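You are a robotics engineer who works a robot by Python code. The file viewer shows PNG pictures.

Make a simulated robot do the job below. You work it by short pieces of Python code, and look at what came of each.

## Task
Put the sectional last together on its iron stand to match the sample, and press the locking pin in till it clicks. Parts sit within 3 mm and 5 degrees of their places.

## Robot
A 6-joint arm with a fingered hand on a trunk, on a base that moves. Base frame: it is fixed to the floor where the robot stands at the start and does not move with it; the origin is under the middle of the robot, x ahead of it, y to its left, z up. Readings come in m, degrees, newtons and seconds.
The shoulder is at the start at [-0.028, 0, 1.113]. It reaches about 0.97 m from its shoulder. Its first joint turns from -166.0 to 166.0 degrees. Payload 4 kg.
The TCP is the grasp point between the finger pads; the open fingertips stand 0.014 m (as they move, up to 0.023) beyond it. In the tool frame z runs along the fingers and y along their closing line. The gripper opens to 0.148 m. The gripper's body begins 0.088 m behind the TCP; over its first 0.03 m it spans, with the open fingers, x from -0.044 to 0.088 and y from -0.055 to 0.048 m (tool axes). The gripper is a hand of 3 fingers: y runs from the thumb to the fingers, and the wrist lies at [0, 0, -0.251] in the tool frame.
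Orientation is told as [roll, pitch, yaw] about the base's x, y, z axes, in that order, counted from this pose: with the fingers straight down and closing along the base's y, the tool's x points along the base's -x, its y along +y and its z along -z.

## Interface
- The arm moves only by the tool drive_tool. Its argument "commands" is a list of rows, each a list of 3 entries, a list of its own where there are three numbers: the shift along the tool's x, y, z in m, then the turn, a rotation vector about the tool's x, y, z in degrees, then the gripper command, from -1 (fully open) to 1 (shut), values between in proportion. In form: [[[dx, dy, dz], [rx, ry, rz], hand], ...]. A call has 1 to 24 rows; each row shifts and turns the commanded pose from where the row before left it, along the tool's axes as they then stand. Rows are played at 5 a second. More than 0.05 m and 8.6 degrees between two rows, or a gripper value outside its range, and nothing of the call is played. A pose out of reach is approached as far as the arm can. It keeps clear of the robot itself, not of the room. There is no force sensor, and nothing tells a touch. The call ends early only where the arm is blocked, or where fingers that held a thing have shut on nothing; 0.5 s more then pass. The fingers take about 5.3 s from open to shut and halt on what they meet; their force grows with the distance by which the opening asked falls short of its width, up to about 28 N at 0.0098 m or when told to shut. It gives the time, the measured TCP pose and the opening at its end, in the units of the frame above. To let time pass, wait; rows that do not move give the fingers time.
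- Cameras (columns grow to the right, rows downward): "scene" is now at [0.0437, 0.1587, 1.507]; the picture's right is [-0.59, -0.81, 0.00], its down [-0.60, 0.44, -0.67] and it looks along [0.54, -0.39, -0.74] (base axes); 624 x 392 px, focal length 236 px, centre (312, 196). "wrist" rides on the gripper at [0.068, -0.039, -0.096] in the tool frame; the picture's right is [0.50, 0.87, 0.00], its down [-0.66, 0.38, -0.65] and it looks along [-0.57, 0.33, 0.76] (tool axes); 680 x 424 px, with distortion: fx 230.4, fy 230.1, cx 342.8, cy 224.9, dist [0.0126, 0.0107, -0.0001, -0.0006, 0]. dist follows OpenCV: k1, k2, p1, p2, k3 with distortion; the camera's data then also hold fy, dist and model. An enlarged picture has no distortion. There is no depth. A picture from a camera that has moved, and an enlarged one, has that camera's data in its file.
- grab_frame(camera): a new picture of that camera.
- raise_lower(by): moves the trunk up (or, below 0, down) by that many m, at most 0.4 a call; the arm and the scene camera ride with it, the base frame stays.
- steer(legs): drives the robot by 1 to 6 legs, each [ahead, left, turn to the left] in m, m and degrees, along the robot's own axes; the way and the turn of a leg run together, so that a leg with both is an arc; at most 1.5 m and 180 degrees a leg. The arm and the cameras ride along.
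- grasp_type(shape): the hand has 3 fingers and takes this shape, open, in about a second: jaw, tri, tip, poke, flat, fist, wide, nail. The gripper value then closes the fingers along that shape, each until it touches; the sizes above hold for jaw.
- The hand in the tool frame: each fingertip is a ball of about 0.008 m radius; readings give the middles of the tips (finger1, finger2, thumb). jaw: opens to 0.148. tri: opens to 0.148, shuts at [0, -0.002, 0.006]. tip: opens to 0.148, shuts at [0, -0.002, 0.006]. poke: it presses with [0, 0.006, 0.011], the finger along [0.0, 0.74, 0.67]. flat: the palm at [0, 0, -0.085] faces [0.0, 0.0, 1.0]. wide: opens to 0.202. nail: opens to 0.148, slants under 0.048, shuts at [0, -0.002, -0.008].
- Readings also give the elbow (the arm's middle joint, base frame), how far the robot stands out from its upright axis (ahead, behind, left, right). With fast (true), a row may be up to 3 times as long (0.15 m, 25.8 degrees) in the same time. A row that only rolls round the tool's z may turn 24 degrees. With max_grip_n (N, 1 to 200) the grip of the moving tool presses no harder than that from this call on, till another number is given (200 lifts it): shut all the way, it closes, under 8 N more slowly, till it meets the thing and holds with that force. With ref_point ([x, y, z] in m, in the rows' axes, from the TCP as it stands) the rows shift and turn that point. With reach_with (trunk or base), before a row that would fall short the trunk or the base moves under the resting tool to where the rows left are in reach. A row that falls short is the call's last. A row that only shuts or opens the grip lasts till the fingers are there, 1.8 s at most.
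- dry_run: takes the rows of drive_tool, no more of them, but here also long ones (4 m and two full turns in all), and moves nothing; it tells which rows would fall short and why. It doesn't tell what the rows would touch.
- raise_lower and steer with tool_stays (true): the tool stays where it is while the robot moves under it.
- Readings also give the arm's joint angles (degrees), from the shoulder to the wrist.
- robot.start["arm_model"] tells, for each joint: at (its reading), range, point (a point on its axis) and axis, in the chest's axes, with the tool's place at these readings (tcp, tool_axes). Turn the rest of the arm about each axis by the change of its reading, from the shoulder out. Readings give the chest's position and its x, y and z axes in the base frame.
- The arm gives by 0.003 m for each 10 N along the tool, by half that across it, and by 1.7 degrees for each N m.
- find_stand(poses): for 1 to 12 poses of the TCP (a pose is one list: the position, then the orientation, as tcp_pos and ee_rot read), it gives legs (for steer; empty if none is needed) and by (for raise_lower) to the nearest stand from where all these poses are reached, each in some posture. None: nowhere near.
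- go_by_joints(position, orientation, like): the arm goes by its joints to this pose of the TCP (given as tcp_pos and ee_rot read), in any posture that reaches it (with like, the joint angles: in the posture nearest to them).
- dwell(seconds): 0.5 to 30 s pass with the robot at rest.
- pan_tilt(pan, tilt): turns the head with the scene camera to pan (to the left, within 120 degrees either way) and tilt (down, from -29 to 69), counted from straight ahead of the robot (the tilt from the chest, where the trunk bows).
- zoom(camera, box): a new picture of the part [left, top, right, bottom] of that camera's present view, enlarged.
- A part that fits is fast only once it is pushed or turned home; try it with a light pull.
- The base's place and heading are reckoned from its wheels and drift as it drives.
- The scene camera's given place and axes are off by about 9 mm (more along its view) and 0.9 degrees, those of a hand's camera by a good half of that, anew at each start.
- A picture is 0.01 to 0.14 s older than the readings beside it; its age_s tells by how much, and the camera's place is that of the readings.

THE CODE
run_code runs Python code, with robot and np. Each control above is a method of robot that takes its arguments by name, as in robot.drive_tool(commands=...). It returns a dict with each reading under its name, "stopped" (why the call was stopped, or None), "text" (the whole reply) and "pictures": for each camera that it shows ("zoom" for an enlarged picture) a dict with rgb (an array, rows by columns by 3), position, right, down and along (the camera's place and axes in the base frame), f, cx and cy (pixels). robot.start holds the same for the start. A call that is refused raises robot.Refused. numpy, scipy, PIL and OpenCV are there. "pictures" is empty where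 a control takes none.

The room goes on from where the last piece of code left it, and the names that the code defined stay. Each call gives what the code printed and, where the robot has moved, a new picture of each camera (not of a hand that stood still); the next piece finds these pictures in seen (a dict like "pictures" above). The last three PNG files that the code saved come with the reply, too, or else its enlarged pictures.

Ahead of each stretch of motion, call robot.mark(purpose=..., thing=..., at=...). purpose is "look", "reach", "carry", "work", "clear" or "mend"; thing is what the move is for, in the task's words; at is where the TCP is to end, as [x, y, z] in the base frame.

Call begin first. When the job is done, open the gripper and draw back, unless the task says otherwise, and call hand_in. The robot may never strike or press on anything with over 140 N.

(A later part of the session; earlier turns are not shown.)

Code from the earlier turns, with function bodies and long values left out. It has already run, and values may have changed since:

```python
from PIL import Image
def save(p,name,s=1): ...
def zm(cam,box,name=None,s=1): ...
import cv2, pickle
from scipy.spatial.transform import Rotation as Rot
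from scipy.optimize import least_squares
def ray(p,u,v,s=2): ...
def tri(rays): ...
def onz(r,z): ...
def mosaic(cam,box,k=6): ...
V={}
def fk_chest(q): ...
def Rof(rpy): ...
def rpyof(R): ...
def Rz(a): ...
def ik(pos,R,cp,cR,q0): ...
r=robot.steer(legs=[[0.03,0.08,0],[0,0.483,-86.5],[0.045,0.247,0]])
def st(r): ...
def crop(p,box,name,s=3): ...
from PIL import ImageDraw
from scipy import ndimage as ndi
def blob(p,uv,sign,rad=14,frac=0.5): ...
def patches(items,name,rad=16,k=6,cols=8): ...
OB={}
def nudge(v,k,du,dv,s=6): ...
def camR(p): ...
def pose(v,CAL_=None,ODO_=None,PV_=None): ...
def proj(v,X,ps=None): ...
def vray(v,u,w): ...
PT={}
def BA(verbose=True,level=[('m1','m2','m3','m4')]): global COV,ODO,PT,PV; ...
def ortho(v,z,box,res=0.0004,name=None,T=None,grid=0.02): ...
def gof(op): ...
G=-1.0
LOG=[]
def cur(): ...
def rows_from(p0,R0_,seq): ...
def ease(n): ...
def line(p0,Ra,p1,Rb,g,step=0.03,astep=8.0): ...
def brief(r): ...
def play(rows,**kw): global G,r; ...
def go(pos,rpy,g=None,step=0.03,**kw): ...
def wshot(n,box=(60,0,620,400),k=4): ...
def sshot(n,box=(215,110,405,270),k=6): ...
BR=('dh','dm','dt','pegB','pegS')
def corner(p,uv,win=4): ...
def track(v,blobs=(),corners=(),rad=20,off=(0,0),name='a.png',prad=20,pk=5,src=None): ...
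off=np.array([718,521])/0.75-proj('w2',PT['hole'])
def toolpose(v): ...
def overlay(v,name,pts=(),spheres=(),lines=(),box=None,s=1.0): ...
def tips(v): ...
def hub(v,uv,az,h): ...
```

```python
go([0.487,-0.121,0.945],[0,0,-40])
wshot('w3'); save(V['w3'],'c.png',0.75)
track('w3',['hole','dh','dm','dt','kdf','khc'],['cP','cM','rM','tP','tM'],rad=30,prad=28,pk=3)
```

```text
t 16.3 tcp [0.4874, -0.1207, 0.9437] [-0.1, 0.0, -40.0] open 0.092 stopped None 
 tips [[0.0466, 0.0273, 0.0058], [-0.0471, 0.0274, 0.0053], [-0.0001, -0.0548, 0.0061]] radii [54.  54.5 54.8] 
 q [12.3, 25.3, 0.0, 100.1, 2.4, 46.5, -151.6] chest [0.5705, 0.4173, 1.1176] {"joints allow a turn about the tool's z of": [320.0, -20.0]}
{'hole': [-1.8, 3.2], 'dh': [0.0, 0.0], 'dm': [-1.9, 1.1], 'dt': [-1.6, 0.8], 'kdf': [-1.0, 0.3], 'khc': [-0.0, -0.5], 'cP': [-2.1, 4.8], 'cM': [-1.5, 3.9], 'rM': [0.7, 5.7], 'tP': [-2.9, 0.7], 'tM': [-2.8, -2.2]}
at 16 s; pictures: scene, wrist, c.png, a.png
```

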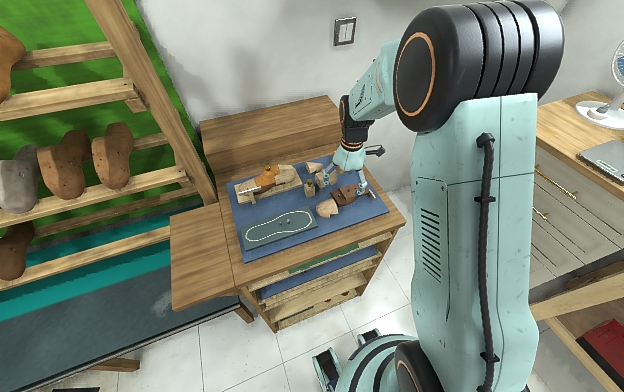

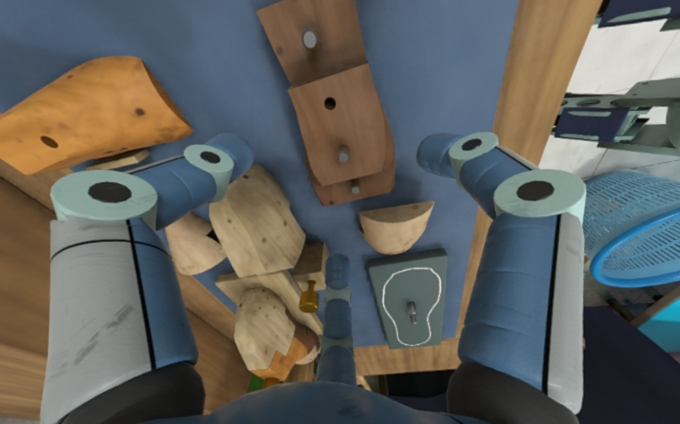

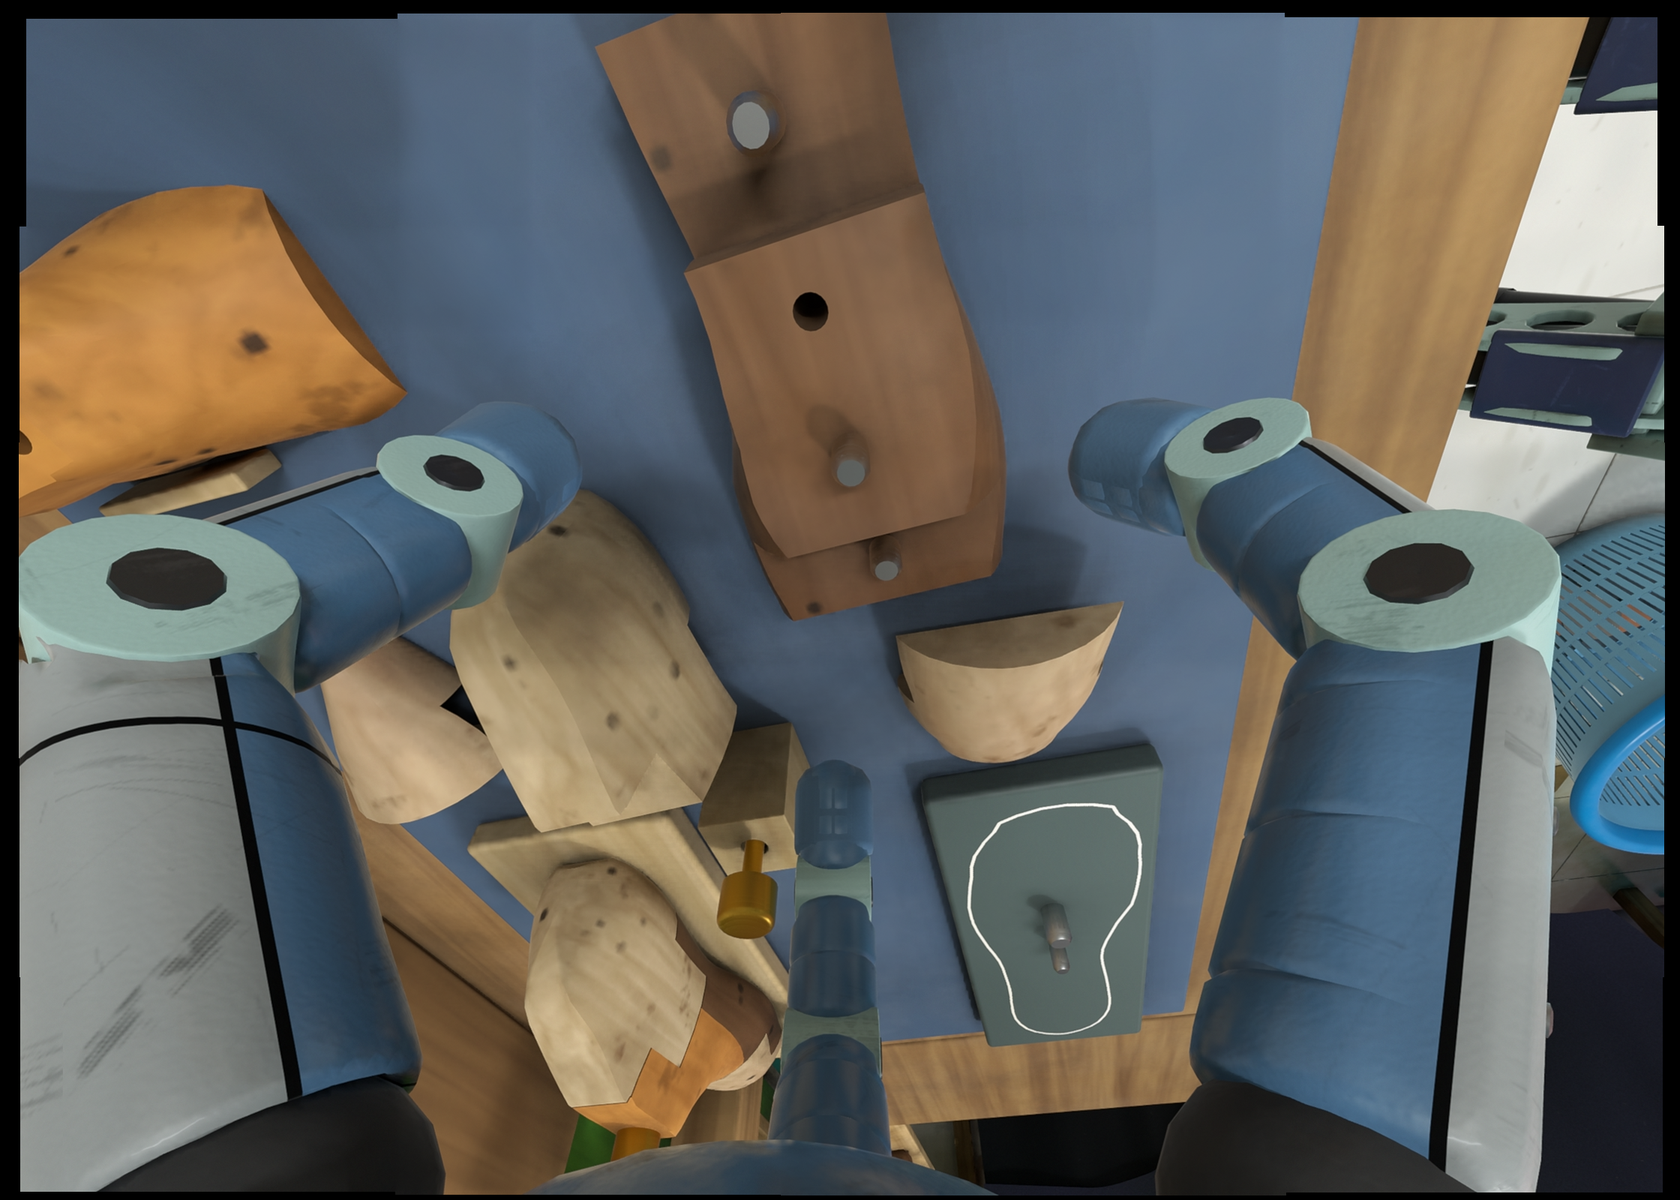

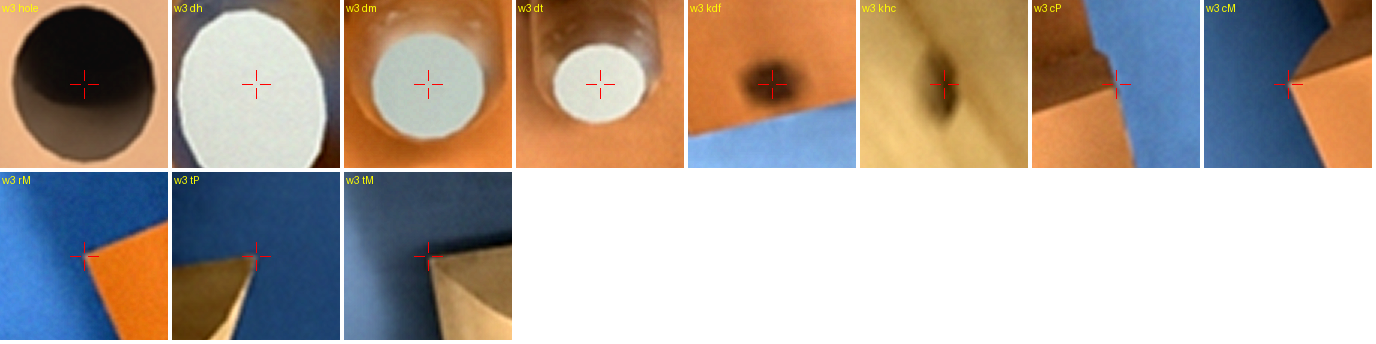

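```python
track('w3',['dh','kor1','kha','khb','ksa'],['oT2','hTM'],rad=48,prad=36,pk=2); V['w3']['sg']=1.5
BA()
def frame(o,yaw): return (np.array(o,float),Rz(yaw))
d=PT['dt']-PT['dh']; yawD=np.degrees(np.arctan2(d[1],d[0])); TD=frame(PT['hole'],yawD); print('yawD',yawD)
DK={k:(PT[k]-TD[0])@TD[1] for k in('hole','dh','dm','dt','kdf','cP','cM','rM')}
for k in DK: print(k,DK[k]*1e3)
bx=(-0.06,0.1,-0.05,0.055)
ims=[ortho('w3',z,bx,res=0.0002,T=TD,grid=0.01) for z in (0,-0.0132)]+[ortho('w2',-0.0132,bx,res=0.0002,T=TD,grid=0.01),ortho('w0',-0.0132,bx,res=0.0002,T=TD,grid=0.01)]
def tile(ims,name,cols=2):
    w,h=max(i.width for i in ims),max(i.height for i in ims); o=Image.new('RGB',(cols*w,h*((len(ims)+cols-1)//cols)))
    for i,m in enumerate(ims): o.paste(m,((i%cols)*w,(i//cols)*h))
    o.save(name)
tile(ims,'b.png')
sshot('s3'); overlay('s3','c.png',spheres=[(x,0.008) for x in tips('s3')],box=(560,230,1020,620),s=3)
```

```text
{'dh': [-1.4, 6.5], 'kor1': [3.7, 3.5], 'kha': [0.9, 1.3], 'khb': [0.1, -0.1], 'ksa': [0.4, -0.8], 'oT2': [1.8, 3.1], 'hTM': [3.1, -0.7]}
scene mm [10.1375  2.123  -5.2426] deg [ 0.4419 -0.245  -0.1552] sd [1.4828 2.5681 3.162 ] [0.0895 0.1805 0.2045]
wrist mm [3.0582 3.0428 5.7565] deg [-0.1139  0.0044  0.2475] sd [1.3754 2.5072 3.1673] [0.0687 0.1726 0.1985]
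odo [-0.0124 -0.0062  0.0003] [-0.0052  0.0009 -0.2401] cost 61.08549053329352 188
s0 rms 0.52 {'oT2': 1.5} [-0.05  0.06 -0.04] [0.01 0.01 0.01]
w0 rms 0.63 {'oT2': 1.3, 'm4': 1.3, 'hTP': 1.3} [ 0.05 -0.06  0.14] [ 0.   -0.01 -0.01]
s1 rms 0.77 {'hTP': 3.2} [-0.06 -0.05  0.03] [-0.01  0.01 -0.01]
w1 rms 0.67 {'tM': 1.5, 'hTP': 2.3} [0.   0.03 0.12] [-0.01  0.03  0.  ]
w2 rms 0.33 {} [ 0.2  -0.02 -0.43] [0.02 0.   0.03]
w3 rms 0.58 {} [-0.13  0.04  0.1 ] [ 0.02 -0.01 -0.02]
cM [ 0.437  -0.1402  0.8949] [1.6 1.5 3.8]
cP [ 0.4325 -0.0958  0.8949] [1.5 1.4 3.8]
dh [ 0.4186 -0.1217  0.9029] [1.6 1.5 3.8]
dm [ 0.4751 -0.1161  0.906 ] [1.5 1.3 3.8]
dt [ 0.508  -0.1129  0.8923] [1.5 1.3 3.8]
hTM [ 0.5389 -0.204   0.9361] [1.8 1.5 3.8]
hTP [ 0.5346 -0.183   0.9374] [1.7 1.4 3.8]
hole [ 0.4473 -0.1188  0.8949] [1.5 1.4 3.8]
kdf [ 0.523  -0.1347  0.8818] [1.5 1.3 3.8]
kha [ 0.4844 -0.189   0.8897] [1.8 1.5 3.8]
khb [ 0.5195 -0.1814  0.9208] [1.7 1.4 3.8]
khc [ 0.5257 -0.1725  0.8968] [1.7 1.4 3.8]
kor1 [ 0.4356 -0.2371  0.8811] [2.  1.7 3.8]
kor2 [ 0.4144 -0.2614  0.8795] [2.1 1.8 3.8]
ksa [ 0.6257 -0.2353  0.8871] [1.9 1.5 3.8]
m1 [ 0.3659 -0.0174  0.8658] [1.3 1.5 3.8]
m2 [ 0.3845 -0.3368  0.8662] [2.5 2.1 3.9]
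m3 [0.8461 0.0112 0.866 ] [1.4 1.4 3.9]
m4 [ 0.8656 -0.3085  0.8663] [2.5 2.1 3.9]
oT1 [ 0.4118 -0.226   0.8669] [2.  1.8 3.8]
oT2 [ 0.4537 -0.2205  0.8672] [1.9 1.7 3.8]
orhole [ 0.4387 -0.2725  0.9081] [2.1 1.8 3.8]
pegB [ 0.6952 -0.068   0.8963] [1.3 1.1 3.8]
pegS [ 0.72   -0.0666  0.8963] [1.3 1.2 3.8]
rM [ 0.4046 -0.147   0.8816] [1.7 1.6 3.8]
ris1 [ 0.3537 -0.4111  0.8563] [2.8 2.7 4. ]
tM [ 0.5367 -0.1138  0.8819] [1.5 1.2 3.8]
tP [ 0.536  -0.0508  0.8816] [1.2 1.1 3.8]
yawD 5.583159881325958
hole [0. 0. 0.]
dh [-28.8446  -0.0144   7.9547]
dm [27.9529 -0.0105 11.0692]
dt [60.9952 -0.0144 -2.6592]
kdf [ 73.835  -23.1578 -13.1203]
cP [-12.4599  24.3481   0.0021]
cM [-12.3079 -20.2034  -0.0551]
rM [-45.2405 -23.8907 -13.3086]
at 16 s; pictures: a.png, b.png, c.png
```

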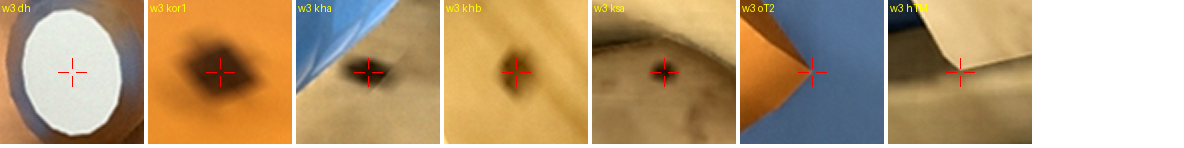

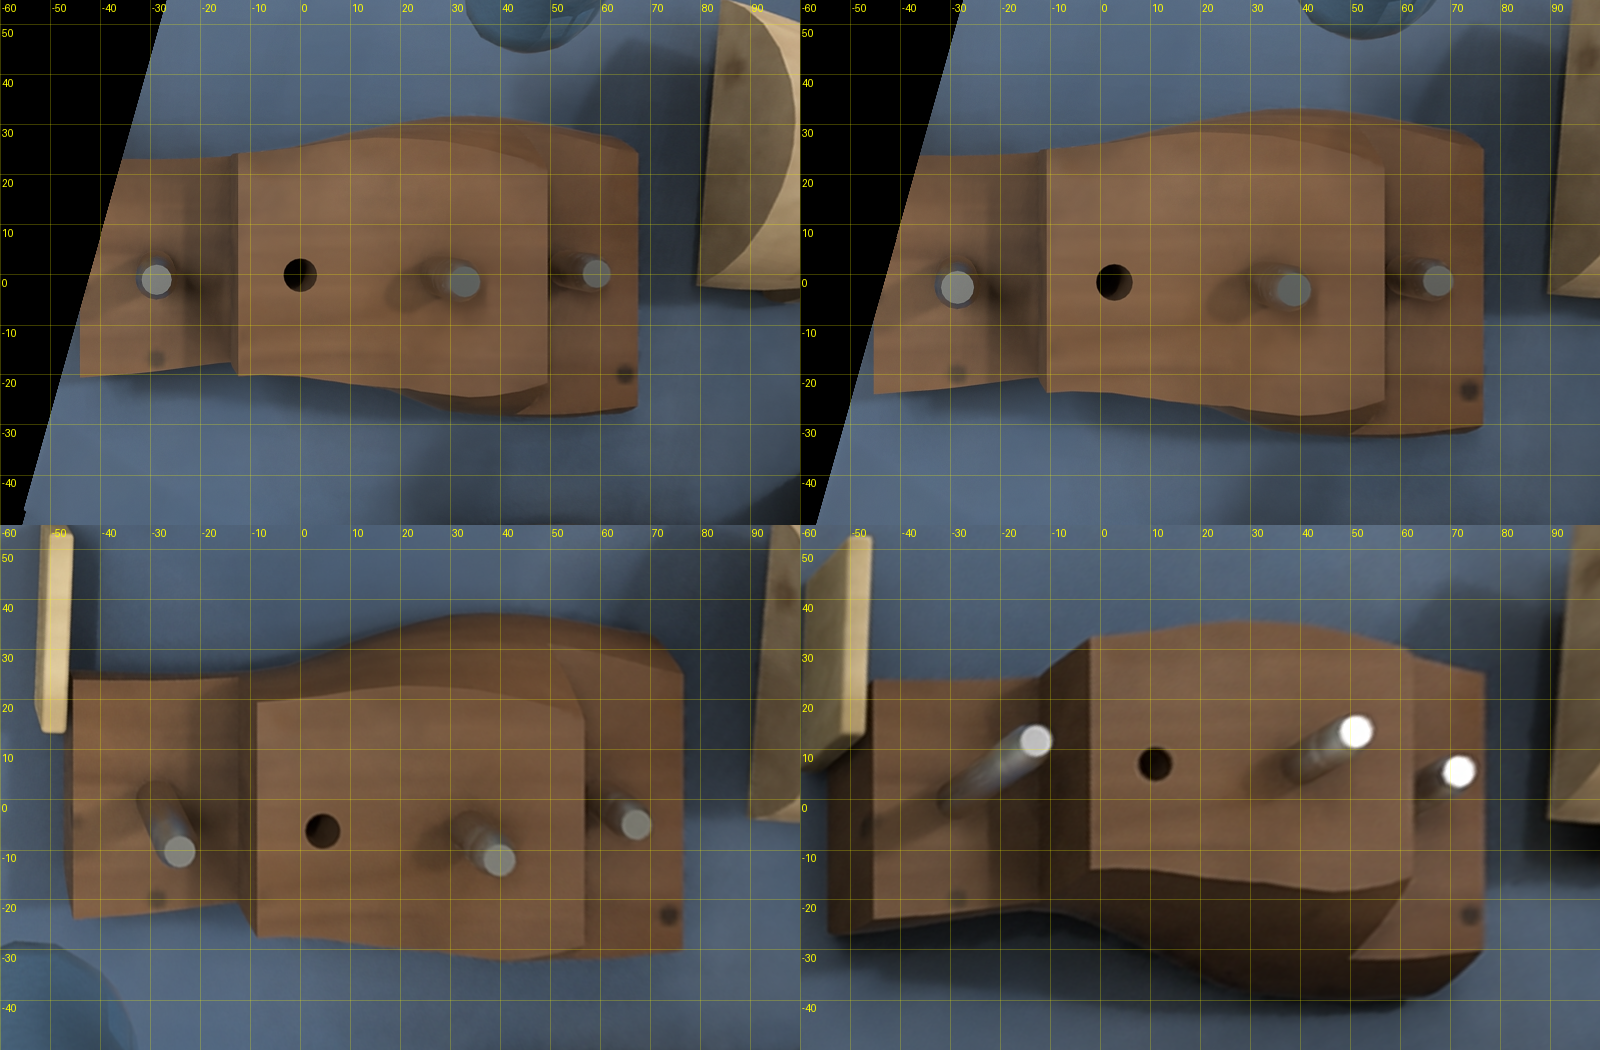

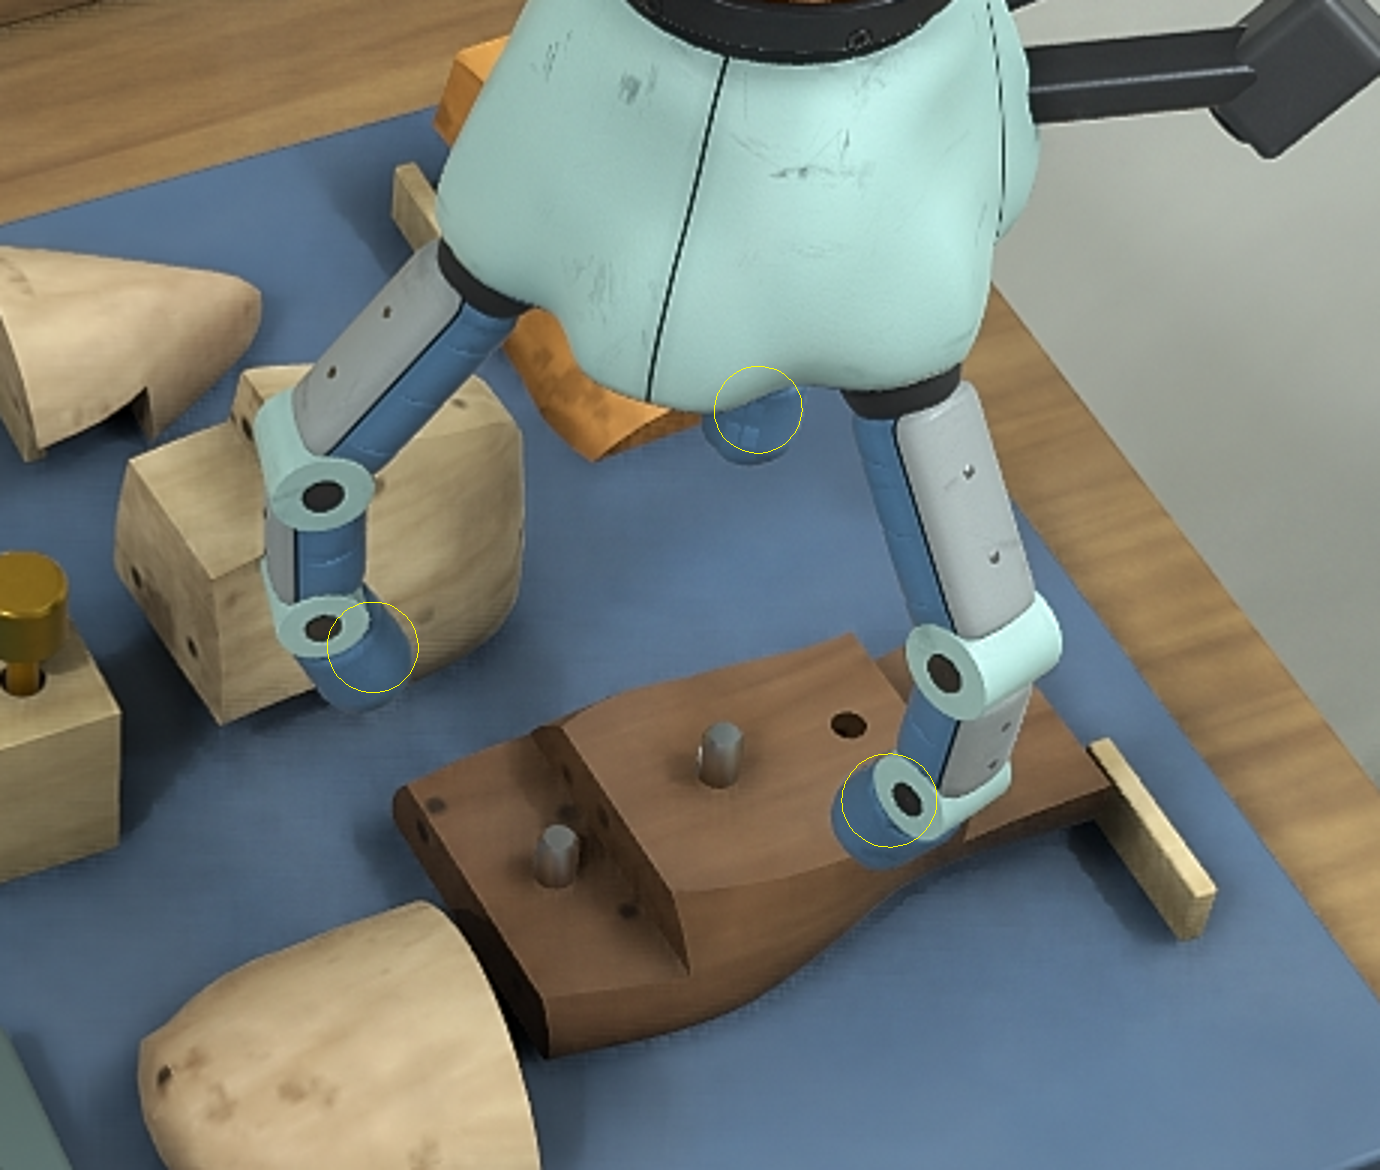

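```python
d=PT['pegB']-PT['pegS']; print('pegs',np.linalg.norm(d),np.degrees(np.arctan2(d[1],d[0])))
d=PT['m3']-PT['m1']; d2=PT['m4']-PT['m2']; yawM=np.degrees(np.arctan2(d[1]+d2[1],d[0]+d2[0])); print('mat yaw',yawM)
def whitepts(v,z,T):
    a=V[v]['rgb'].astype(float).min(-1); 
    poly=proj(v,np.array([[-.112,-.04,0],[.106,-.04,0],[.106,.04,0],[-.112,.04,0]])@T[1].T+np.r_[T[0][:2],z]).astype(np.int32)
    m=np.zeros(a.shape,np.uint8); cv2.fillPoly(m,[poly],1); y,x=np.nonzero((a>170)&(m>0))
    t,R=pose(v); p=V[v]; D=np.stack([(x+.5-p['cx'])/p['f'],(y+.5-p['cy'])/p['f'],np.ones(len(x))],-1)@R.T
    X=t+D*((z-t[2])/D[:,2])[:,None]; return ((X-T[0])@T[1])[:,:2]
TS=frame(PT['pegS'],yawM+180)
def outline(v,z,T,angs):
    out=[]; rr=np.arange(0.017,0.112,0.0001)
    g=V[v]['rgb'].min(-1).astype(np.float32)
    for (cu,a) in angs:
        L=np.stack([cu+rr*np.cos(a),rr*np.sin(a),0*rr],-1); ok=(np.abs(L[:,1])<0.039)&(L[:,0]>-.113)&(L[:,0]<.104)
        uv=proj(v,L@T[1].T+np.r_[T[0][:2],z])-0.5; s=ndi.map_coordinates(g,[uv[:,1],uv[:,0]],order=1)*ok
        i=s.argmax(); w=(s-(s.max()+np.median(s[ok]))/2).clip(0)*(np.abs(rr-rr[i])<0.003)
        out.append((L[:,:2]*w[:,None]).sum(0)/w.sum() if s.max()>160 else [np.nan]*2)
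    return np.array(out)
angs=[(u,np.pi/2) for u in np.arange(-.075,.0651,.001)]+[(.065,a) for a in np.linspace(np.pi/2,-np.pi/2,80)]+[(u,-np.pi/2) for u in np.arange(.065,-.0751,-.001)]+[(-.075,a) for a in np.linspace(-np.pi/2,-1.5*np.pi,70)]
for z in np.arange(0.880,0.8821,0.0003):
    O=np.array([outline(v,z,TS,angs) for v in('s0','s1','w1','w2','w3')]); print(round(z,4),np.nanmedian(np.linalg.norm(O-np.nanmedian(O,0),axis=-1))*1e3)
import matplotlib; matplotlib.use('Agg'); import matplotlib.pyplot as plt
```

```text
pegs 0.02480394535750407 -176.79707891451793
mat yaw 3.3894616313568835
0.88 0.320744450207968
0.8803 0.25417034013642364
0.8806 0.19076337986041947
0.8809 0.12841037079989542
0.8812 0.06794508628206732
0.8815 0.0604632518418188
0.8818 0.0937658666132933
Traceback (most recent call last):
  File "code19", line 23, in <module>
    import matplotlib; matplotlib.use('Agg'); import matplotlib.pyplot as plt
    ^^^^^^^^^^^^^^^^^
ModuleNotFoundError: No module named 'matplotlib'
at 16 s; pictures: none, as the robot has not moved
```

```python
zS=0.8814
O=np.array([outline(v,zS,TS,angs) for v in('s0','s1','w1','w2','w3')]); OL=np.nanmedian(O,0)
print('toe',OL[:,0].max(),'heel',OL[:,0].min())
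up=OL[:141]; lo=OL[221:362][::-1]
for a,b in list(zip(up,lo))[::4]: print('%.0f %.2f %.2f  w %.2f'%(a[0]*1e3,a[1]*1e3,b[1]*1e3,(a[1]-b[1])*1e3))
TS=(np.r_[TS[0][:2],zS],TS[1])
bx=(-0.125,0.125,-0.05,0.05)
tile([ortho(v,0,bx,res=0.0002,T=TS,grid=0.01) for v in('s1','w2','w1')],'a.png',1)
crop(V['w1'],(600,600,1080,900),'b.png',3); crop(V['w0'],(1200,590,1540,900),'c.png',4)
```

```text
toe 0.09592446850496156 heel -0.10589122894050845
-75 23.94 -24.60  w 48.54
-71 24.05 -24.66  w 48.71
-67 24.03 -24.73  w 48.77
-63 23.95 -24.37  w 48.32
-59 23.91 -24.17  w 48.09
-55 23.75 -23.89  w 47.64
-51 23.52 -23.60  w 47.12
-47 23.51 -23.25  w 46.76
-43 23.58 -22.82  w 46.40
-39 23.84 -22.34  w 46.18
-35 24.04 -21.91  w 45.95
-31 24.35 -21.46  w 45.81
-27 24.53 -21.13  w 45.67
-23 24.81 -20.84  w 45.65
-19 25.29 -21.04  w 46.33
-15 25.92 -21.24  w 47.17
-11 26.71 -22.08  w 48.79
-7 27.78 -22.99  w 50.77
-3 28.76 -24.16  w 52.92
1 29.85 -25.38  w 55.23
5 30.61 -26.62  w 57.23
9 31.55 -27.98  w 59.53
13 32.27 -29.64  w 61.91
17 32.95 -31.30  w 64.24
21 33.57 -32.92  w 66.49
25 33.76 -33.71  w 67.47
29 33.85 -34.33  w 68.18
33 33.82 -34.72  w 68.54
37 33.61 -35.07  w 68.68
41 33.07 -35.35  w 68.42
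45 32.48 -35.63  w 68.11
49 31.86 -35.59  w 67.44
53 31.12 -35.52  w 66.64
57 30.27 -35.24  w 65.51
61 29.67 -35.12  w 64.79
65 29.28 -35.00  w 64.29
at 16 s; pictures: a.png, b.png, c.png
```

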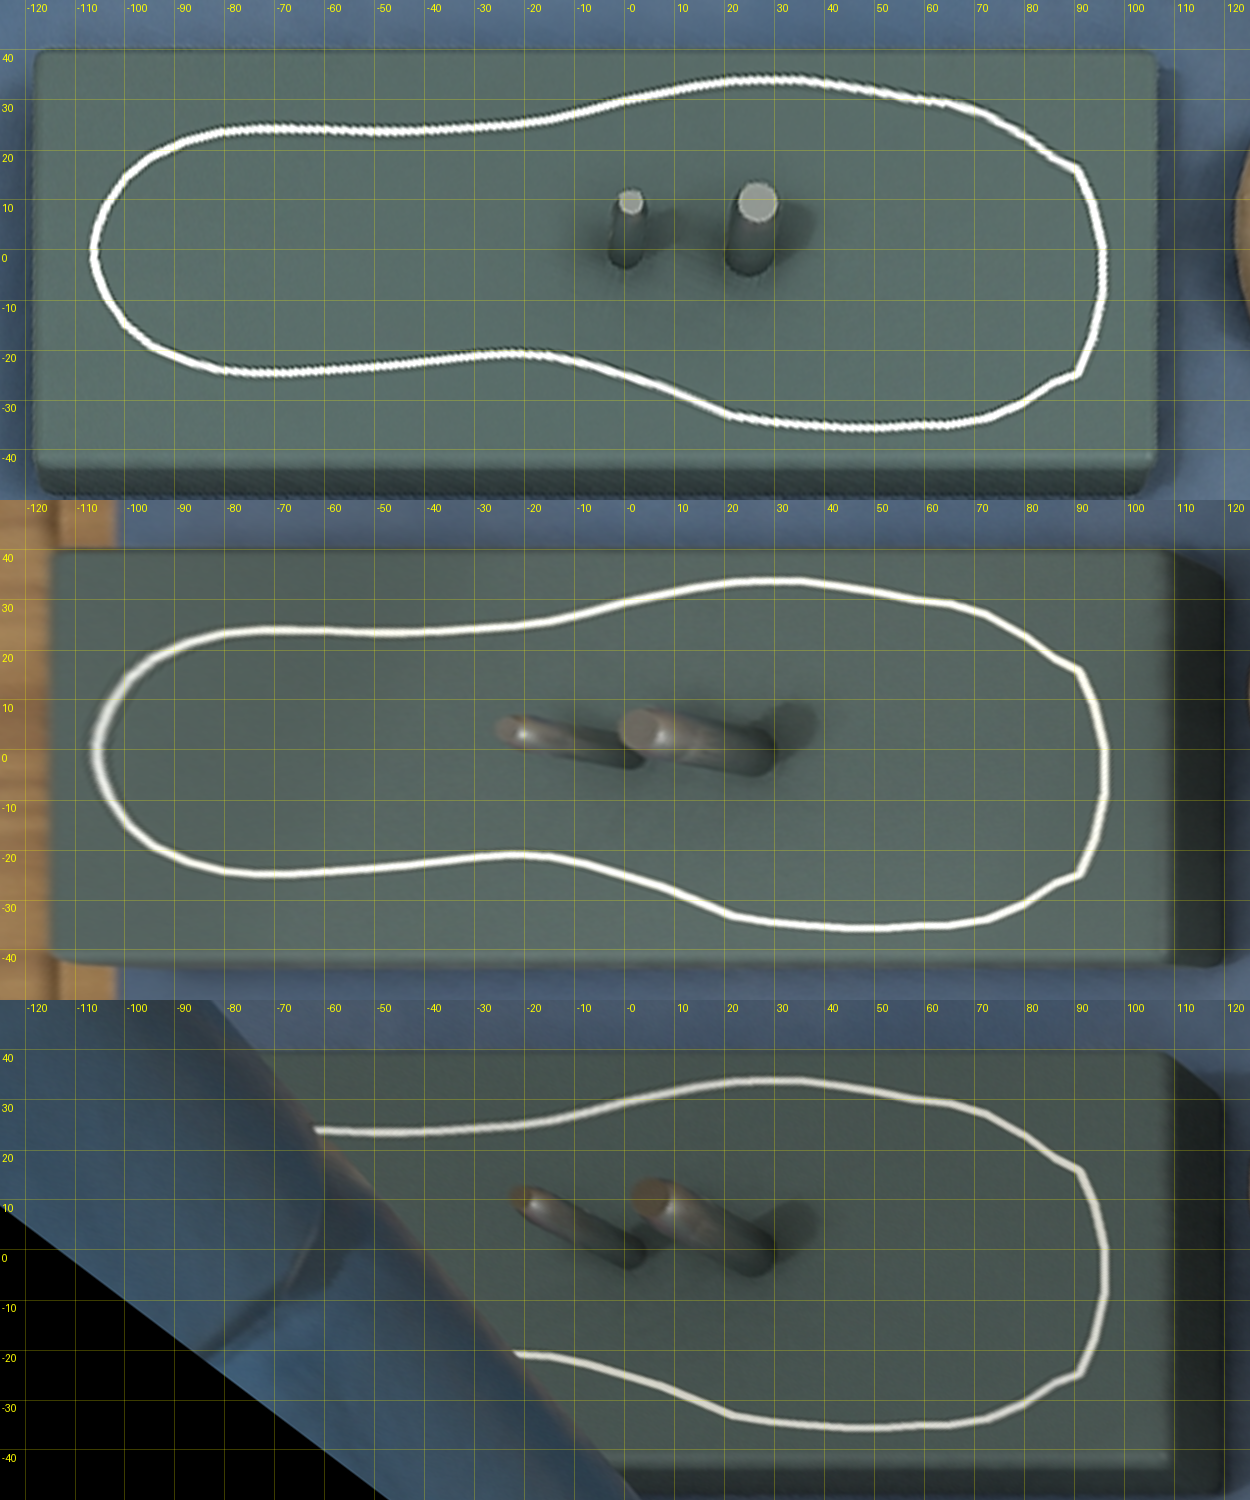

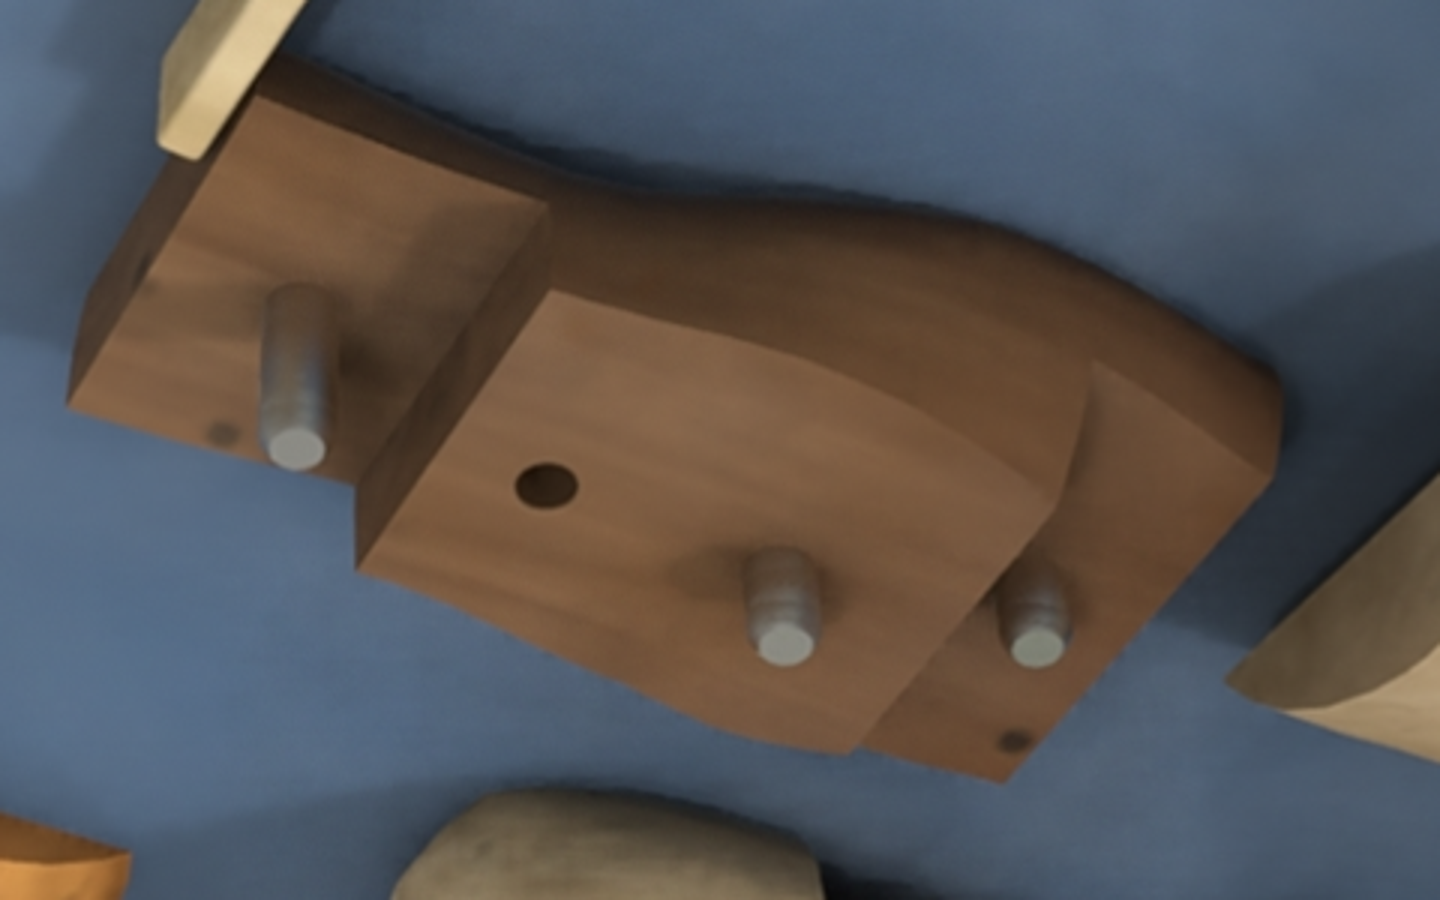

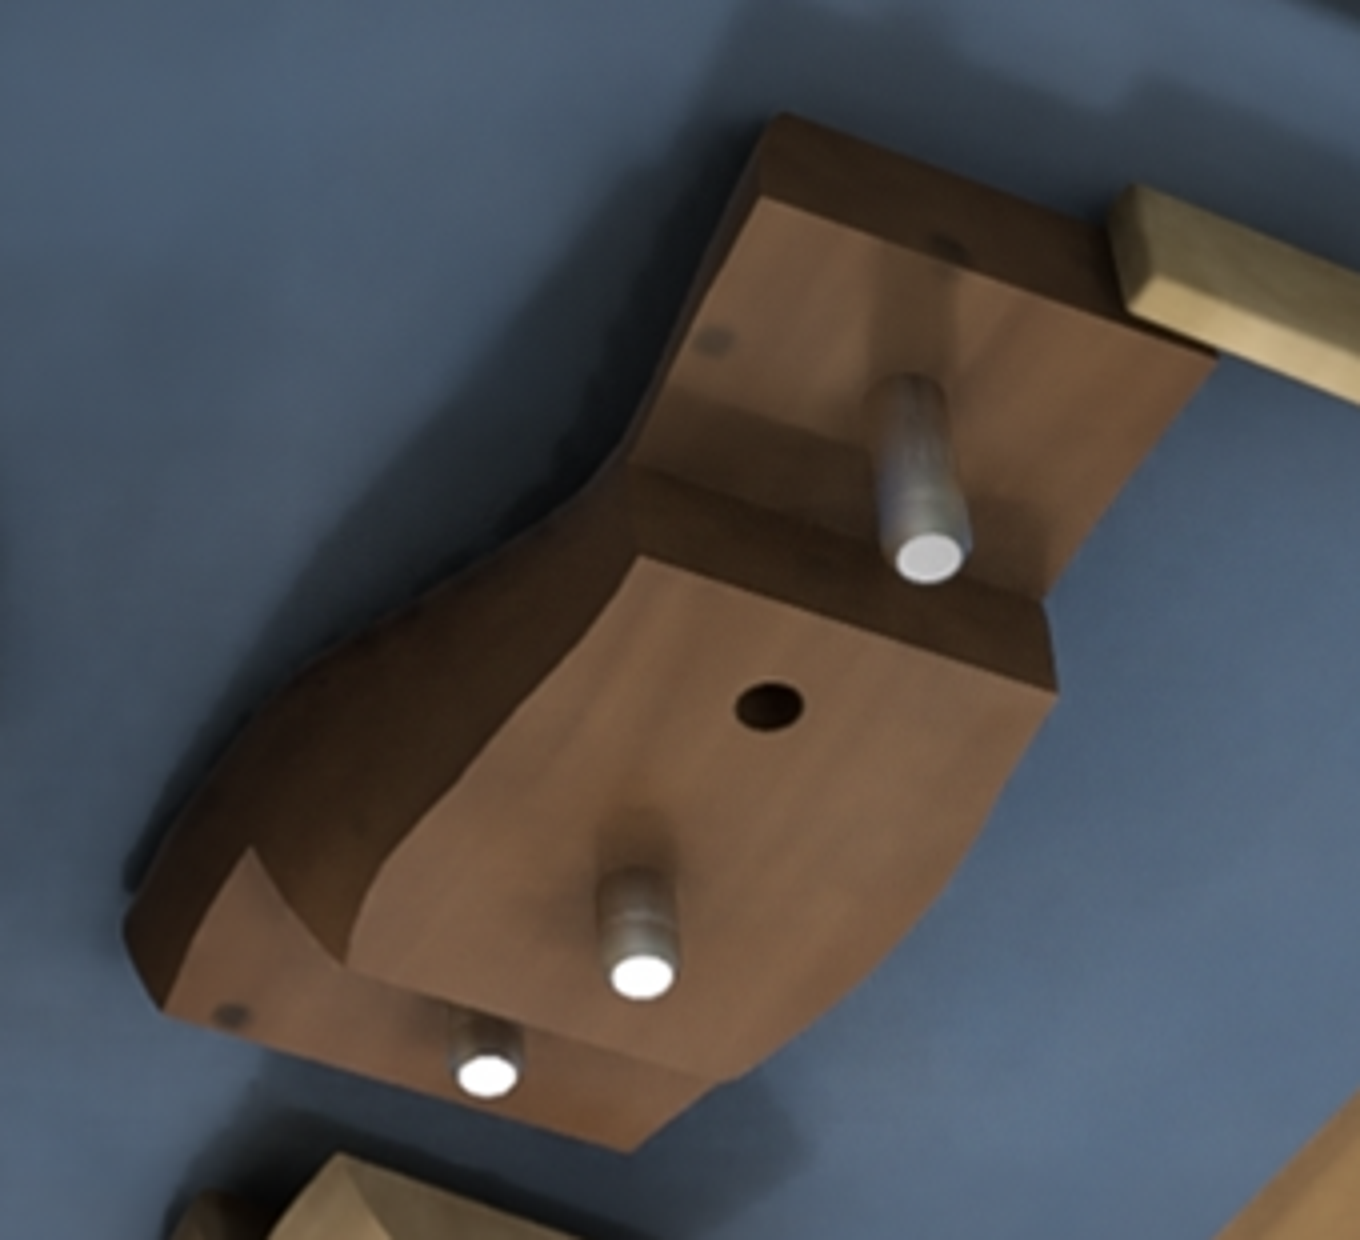

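```python
# sample seam corners and pin
sm={'s0':dict(sA=(502,239),sB=(529,226),sC=(497,265),sD=(475,252)),
's1':dict(sA=(532,447),sB=(523,419),sC=(539,477),sD=(505,487)),
'w1':dict(sA=(1115,1267),sB=(1082,1292),sC=(1116,1220),sD=(1161,1226)),
'w0':{k:(a/0.6,b/0.6) for k,(a,b) in dict(sA=(527,660),sB=(495,654)).items()},
'w3':{k:(a/0.75,b/0.75) for k,(a,b) in dict(sA=(628,1101),sB=(570,1107),sC=(651,1049),sD=(681,1065)).items()}}
patches([(v+' '+k,V[v],uv) for v in sm for k,uv in sm[v].items()],'a.png')
for k in 'ABCD': print(k,tri([vray(v,*sm[v]['s'+k]) for v in sm if 's'+k in sm[v]]))
c=(tri([vray(v,*sm[v]['sA']) for v in sm])[0]+tri([vray(v,*sm[v]['sB']) for v in sm])[0])/2
D=tri([vray(v,*sm[v]['sD']) for v in sm if 'sD' in sm[v]])[0]
e=Rz(yawM)[:,0]; o=c+e*((D-c)@e+0.0127+0.011); o[2]=zS
TM=frame(o,yawM); print(o)
tile([ortho(v,0,bx,res=0.0002,T=TM,grid=0.01) for v in('s1','w0','s0')],'b.png',1)
```

```text
A (array([ 0.6774, -0.2342,  0.9496]), [0.0010928574784738, 0.000944322362066768, 0.000657611628132109, 0.001157817297698652, 0.00014415020542959692])
B (array([ 0.6779, -0.2559,  0.9506]), [0.0008262541164761396, 0.0002836587098839586, 0.0004859726948534569, 0.0007516657089720204, 0.0005913207530096653])
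C (array([ 0.6775, -0.2293,  0.9317]), [0.0008485459824642219, 0.0011511937775866845, 0.0006409267171557464, 0.0005595044529050574])
D (array([ 0.6975, -0.2252,  0.9315]), [0.0004638415338377218, 0.0008778206554249317, 0.00041678368911665973, 0.0007830531355525083])
[ 0.7222 -0.2424  0.8814]
at 16 s; pictures: a.png, b.png
```

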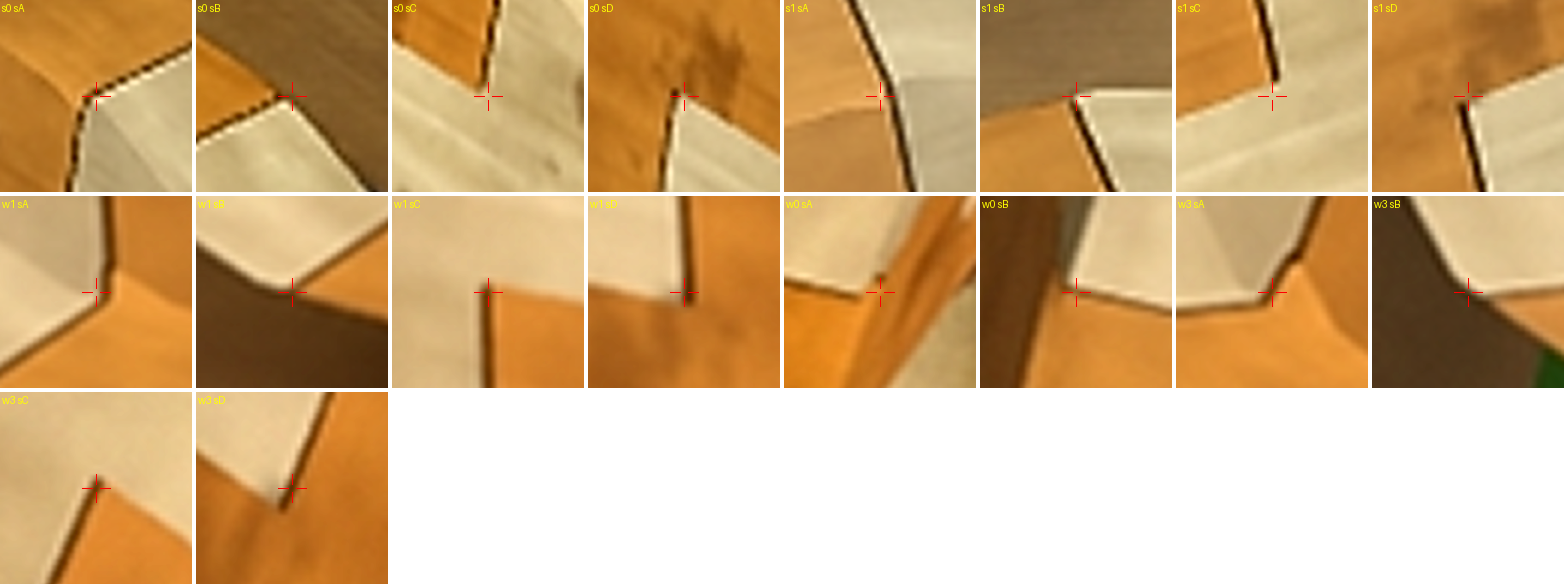

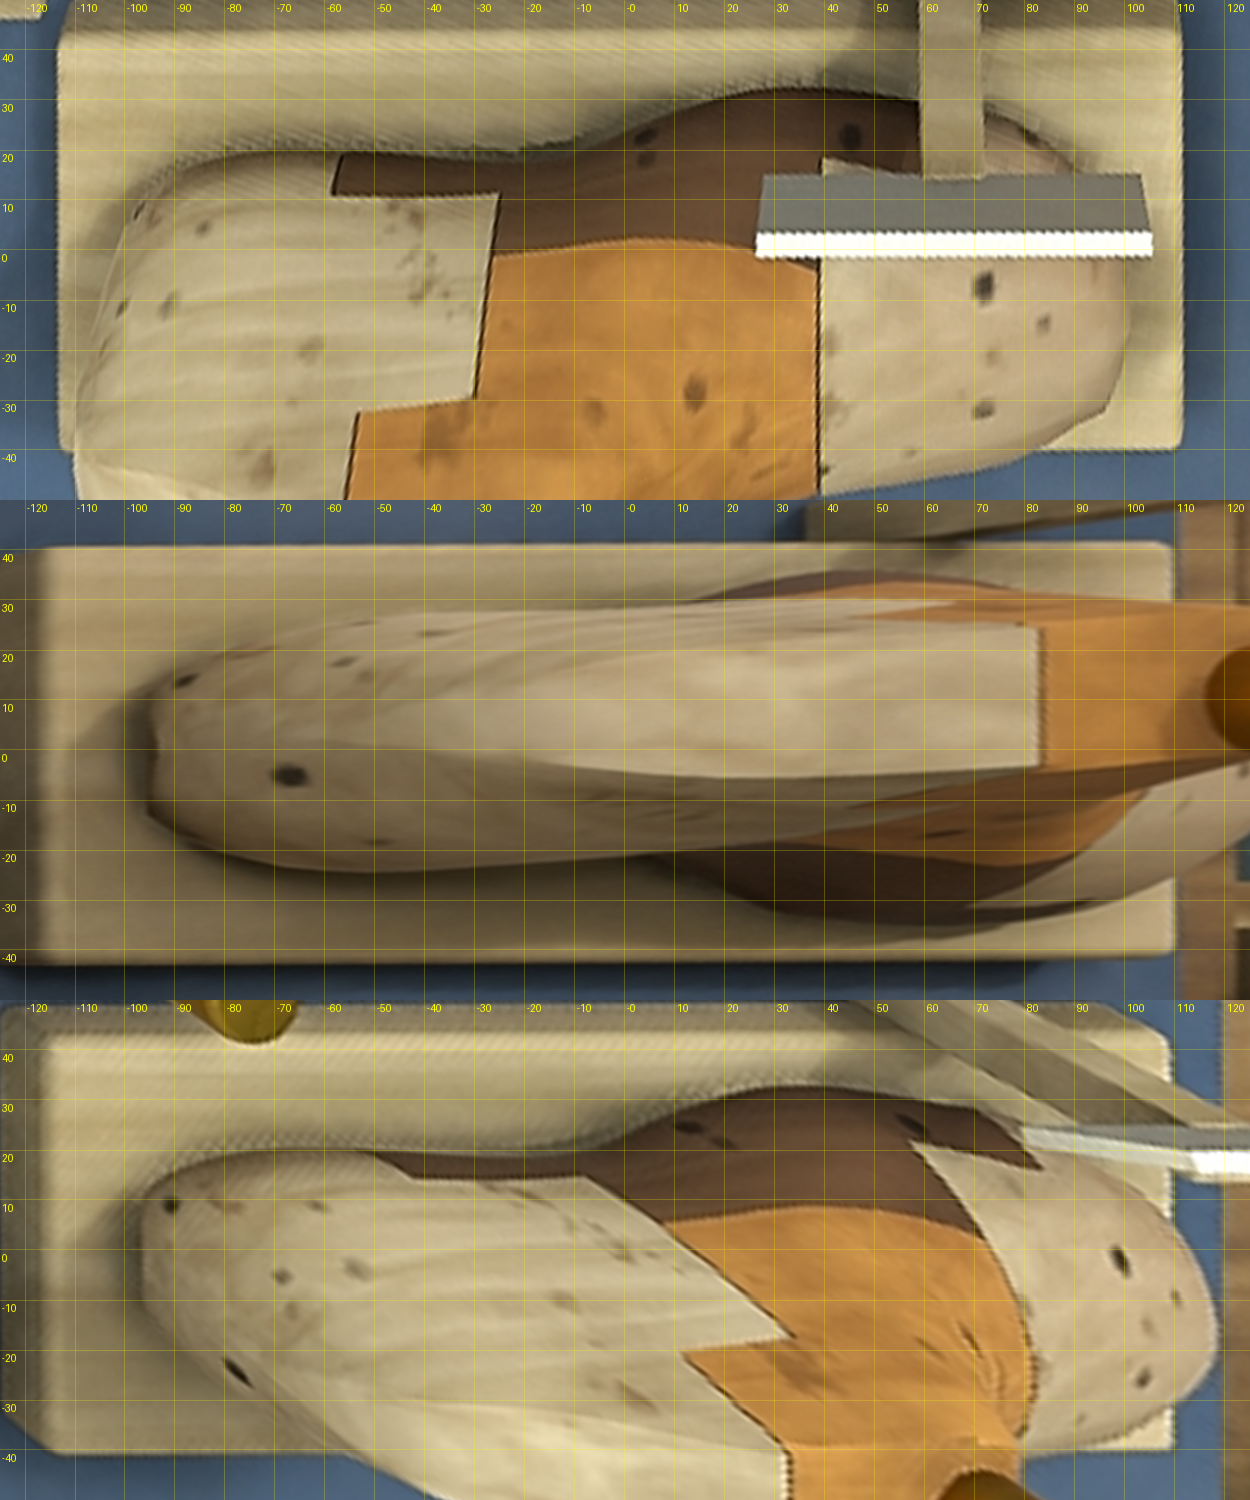

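```python
def sil(v,T,z,us,side,vmin=0.015,vmax=0.05):
    a=V[v]['rgb'].astype(np.float32); g=(a[...,0]-a[...,2])/(a.sum(-1)+30); out=[]
    vv=np.arange(vmin,vmax,0.00005)*side
    for u in us:
        uv=proj(v,np.stack([u+0*vv,vv,z+0*vv],-1)@T[1].T+T[0])-0.5; s=ndi.map_coordinates(g,[uv[:,1],uv[:,0]],order=1)
        out.append(vv[np.argmax(s<0)])
    return np.array(out)
for v,side,us in [('w2',1,np.arange(-.04,.066,.002)),('w1',1,np.arange(-.04,.066,.002)),('s1',1,np.arange(-.04,.07,.002)),('s0',1,np.arange(-.036,.066,.002)),('w0',-1,np.arange(-.04,.066,.002)),('w3',1,np.arange(.012,.066,.002))]:
    s=sil(v,TD,-0.0248,us,side); ref=up if side>0 else lo
    f=lambda x:(s-np.interp(us-x[0],ref[:,0],ref[:,1])*x[1]-x[2])*1e3
    q=least_squares(f,[0.015,1,0],x_scale=[.001,.05,.001]); print(v,side,q.x,np.std(q.fun))
OFF=0.0156
L3=lambda T,z,off=OFF:np.c_[OL[:,0]+off,OL[:,1],np.full(len(OL),z)]@T[1].T+T[0]
overlay('w3','a.png',lines=[L3(TD,-0.0228)],box=(700,0,1500,1000),s=1.3)
overlay('w2','b.png',lines=[L3(TD,-0.0228)],box=(700,380,1300,980),s=2)
```

```text
w2 1 [ 0.0173  1.2804 -0.0092] 0.3733252265069402
w1 1 [ 0.0184  1.415  -0.013 ] 0.7417746631589379
s1 1 [ 0.0182  1.3786 -0.012 ] 0.47006990797215853
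s0 1 [ 0.0171  1.341  -0.0111] 0.5060259306336842
w0 -1 [0.0138 1.2445 0.0083] 0.4054676257870544
w3 1 [0.0155 0.9979 0.0008] 0.056354482810155156
at 16 s; pictures: a.png, b.png
```

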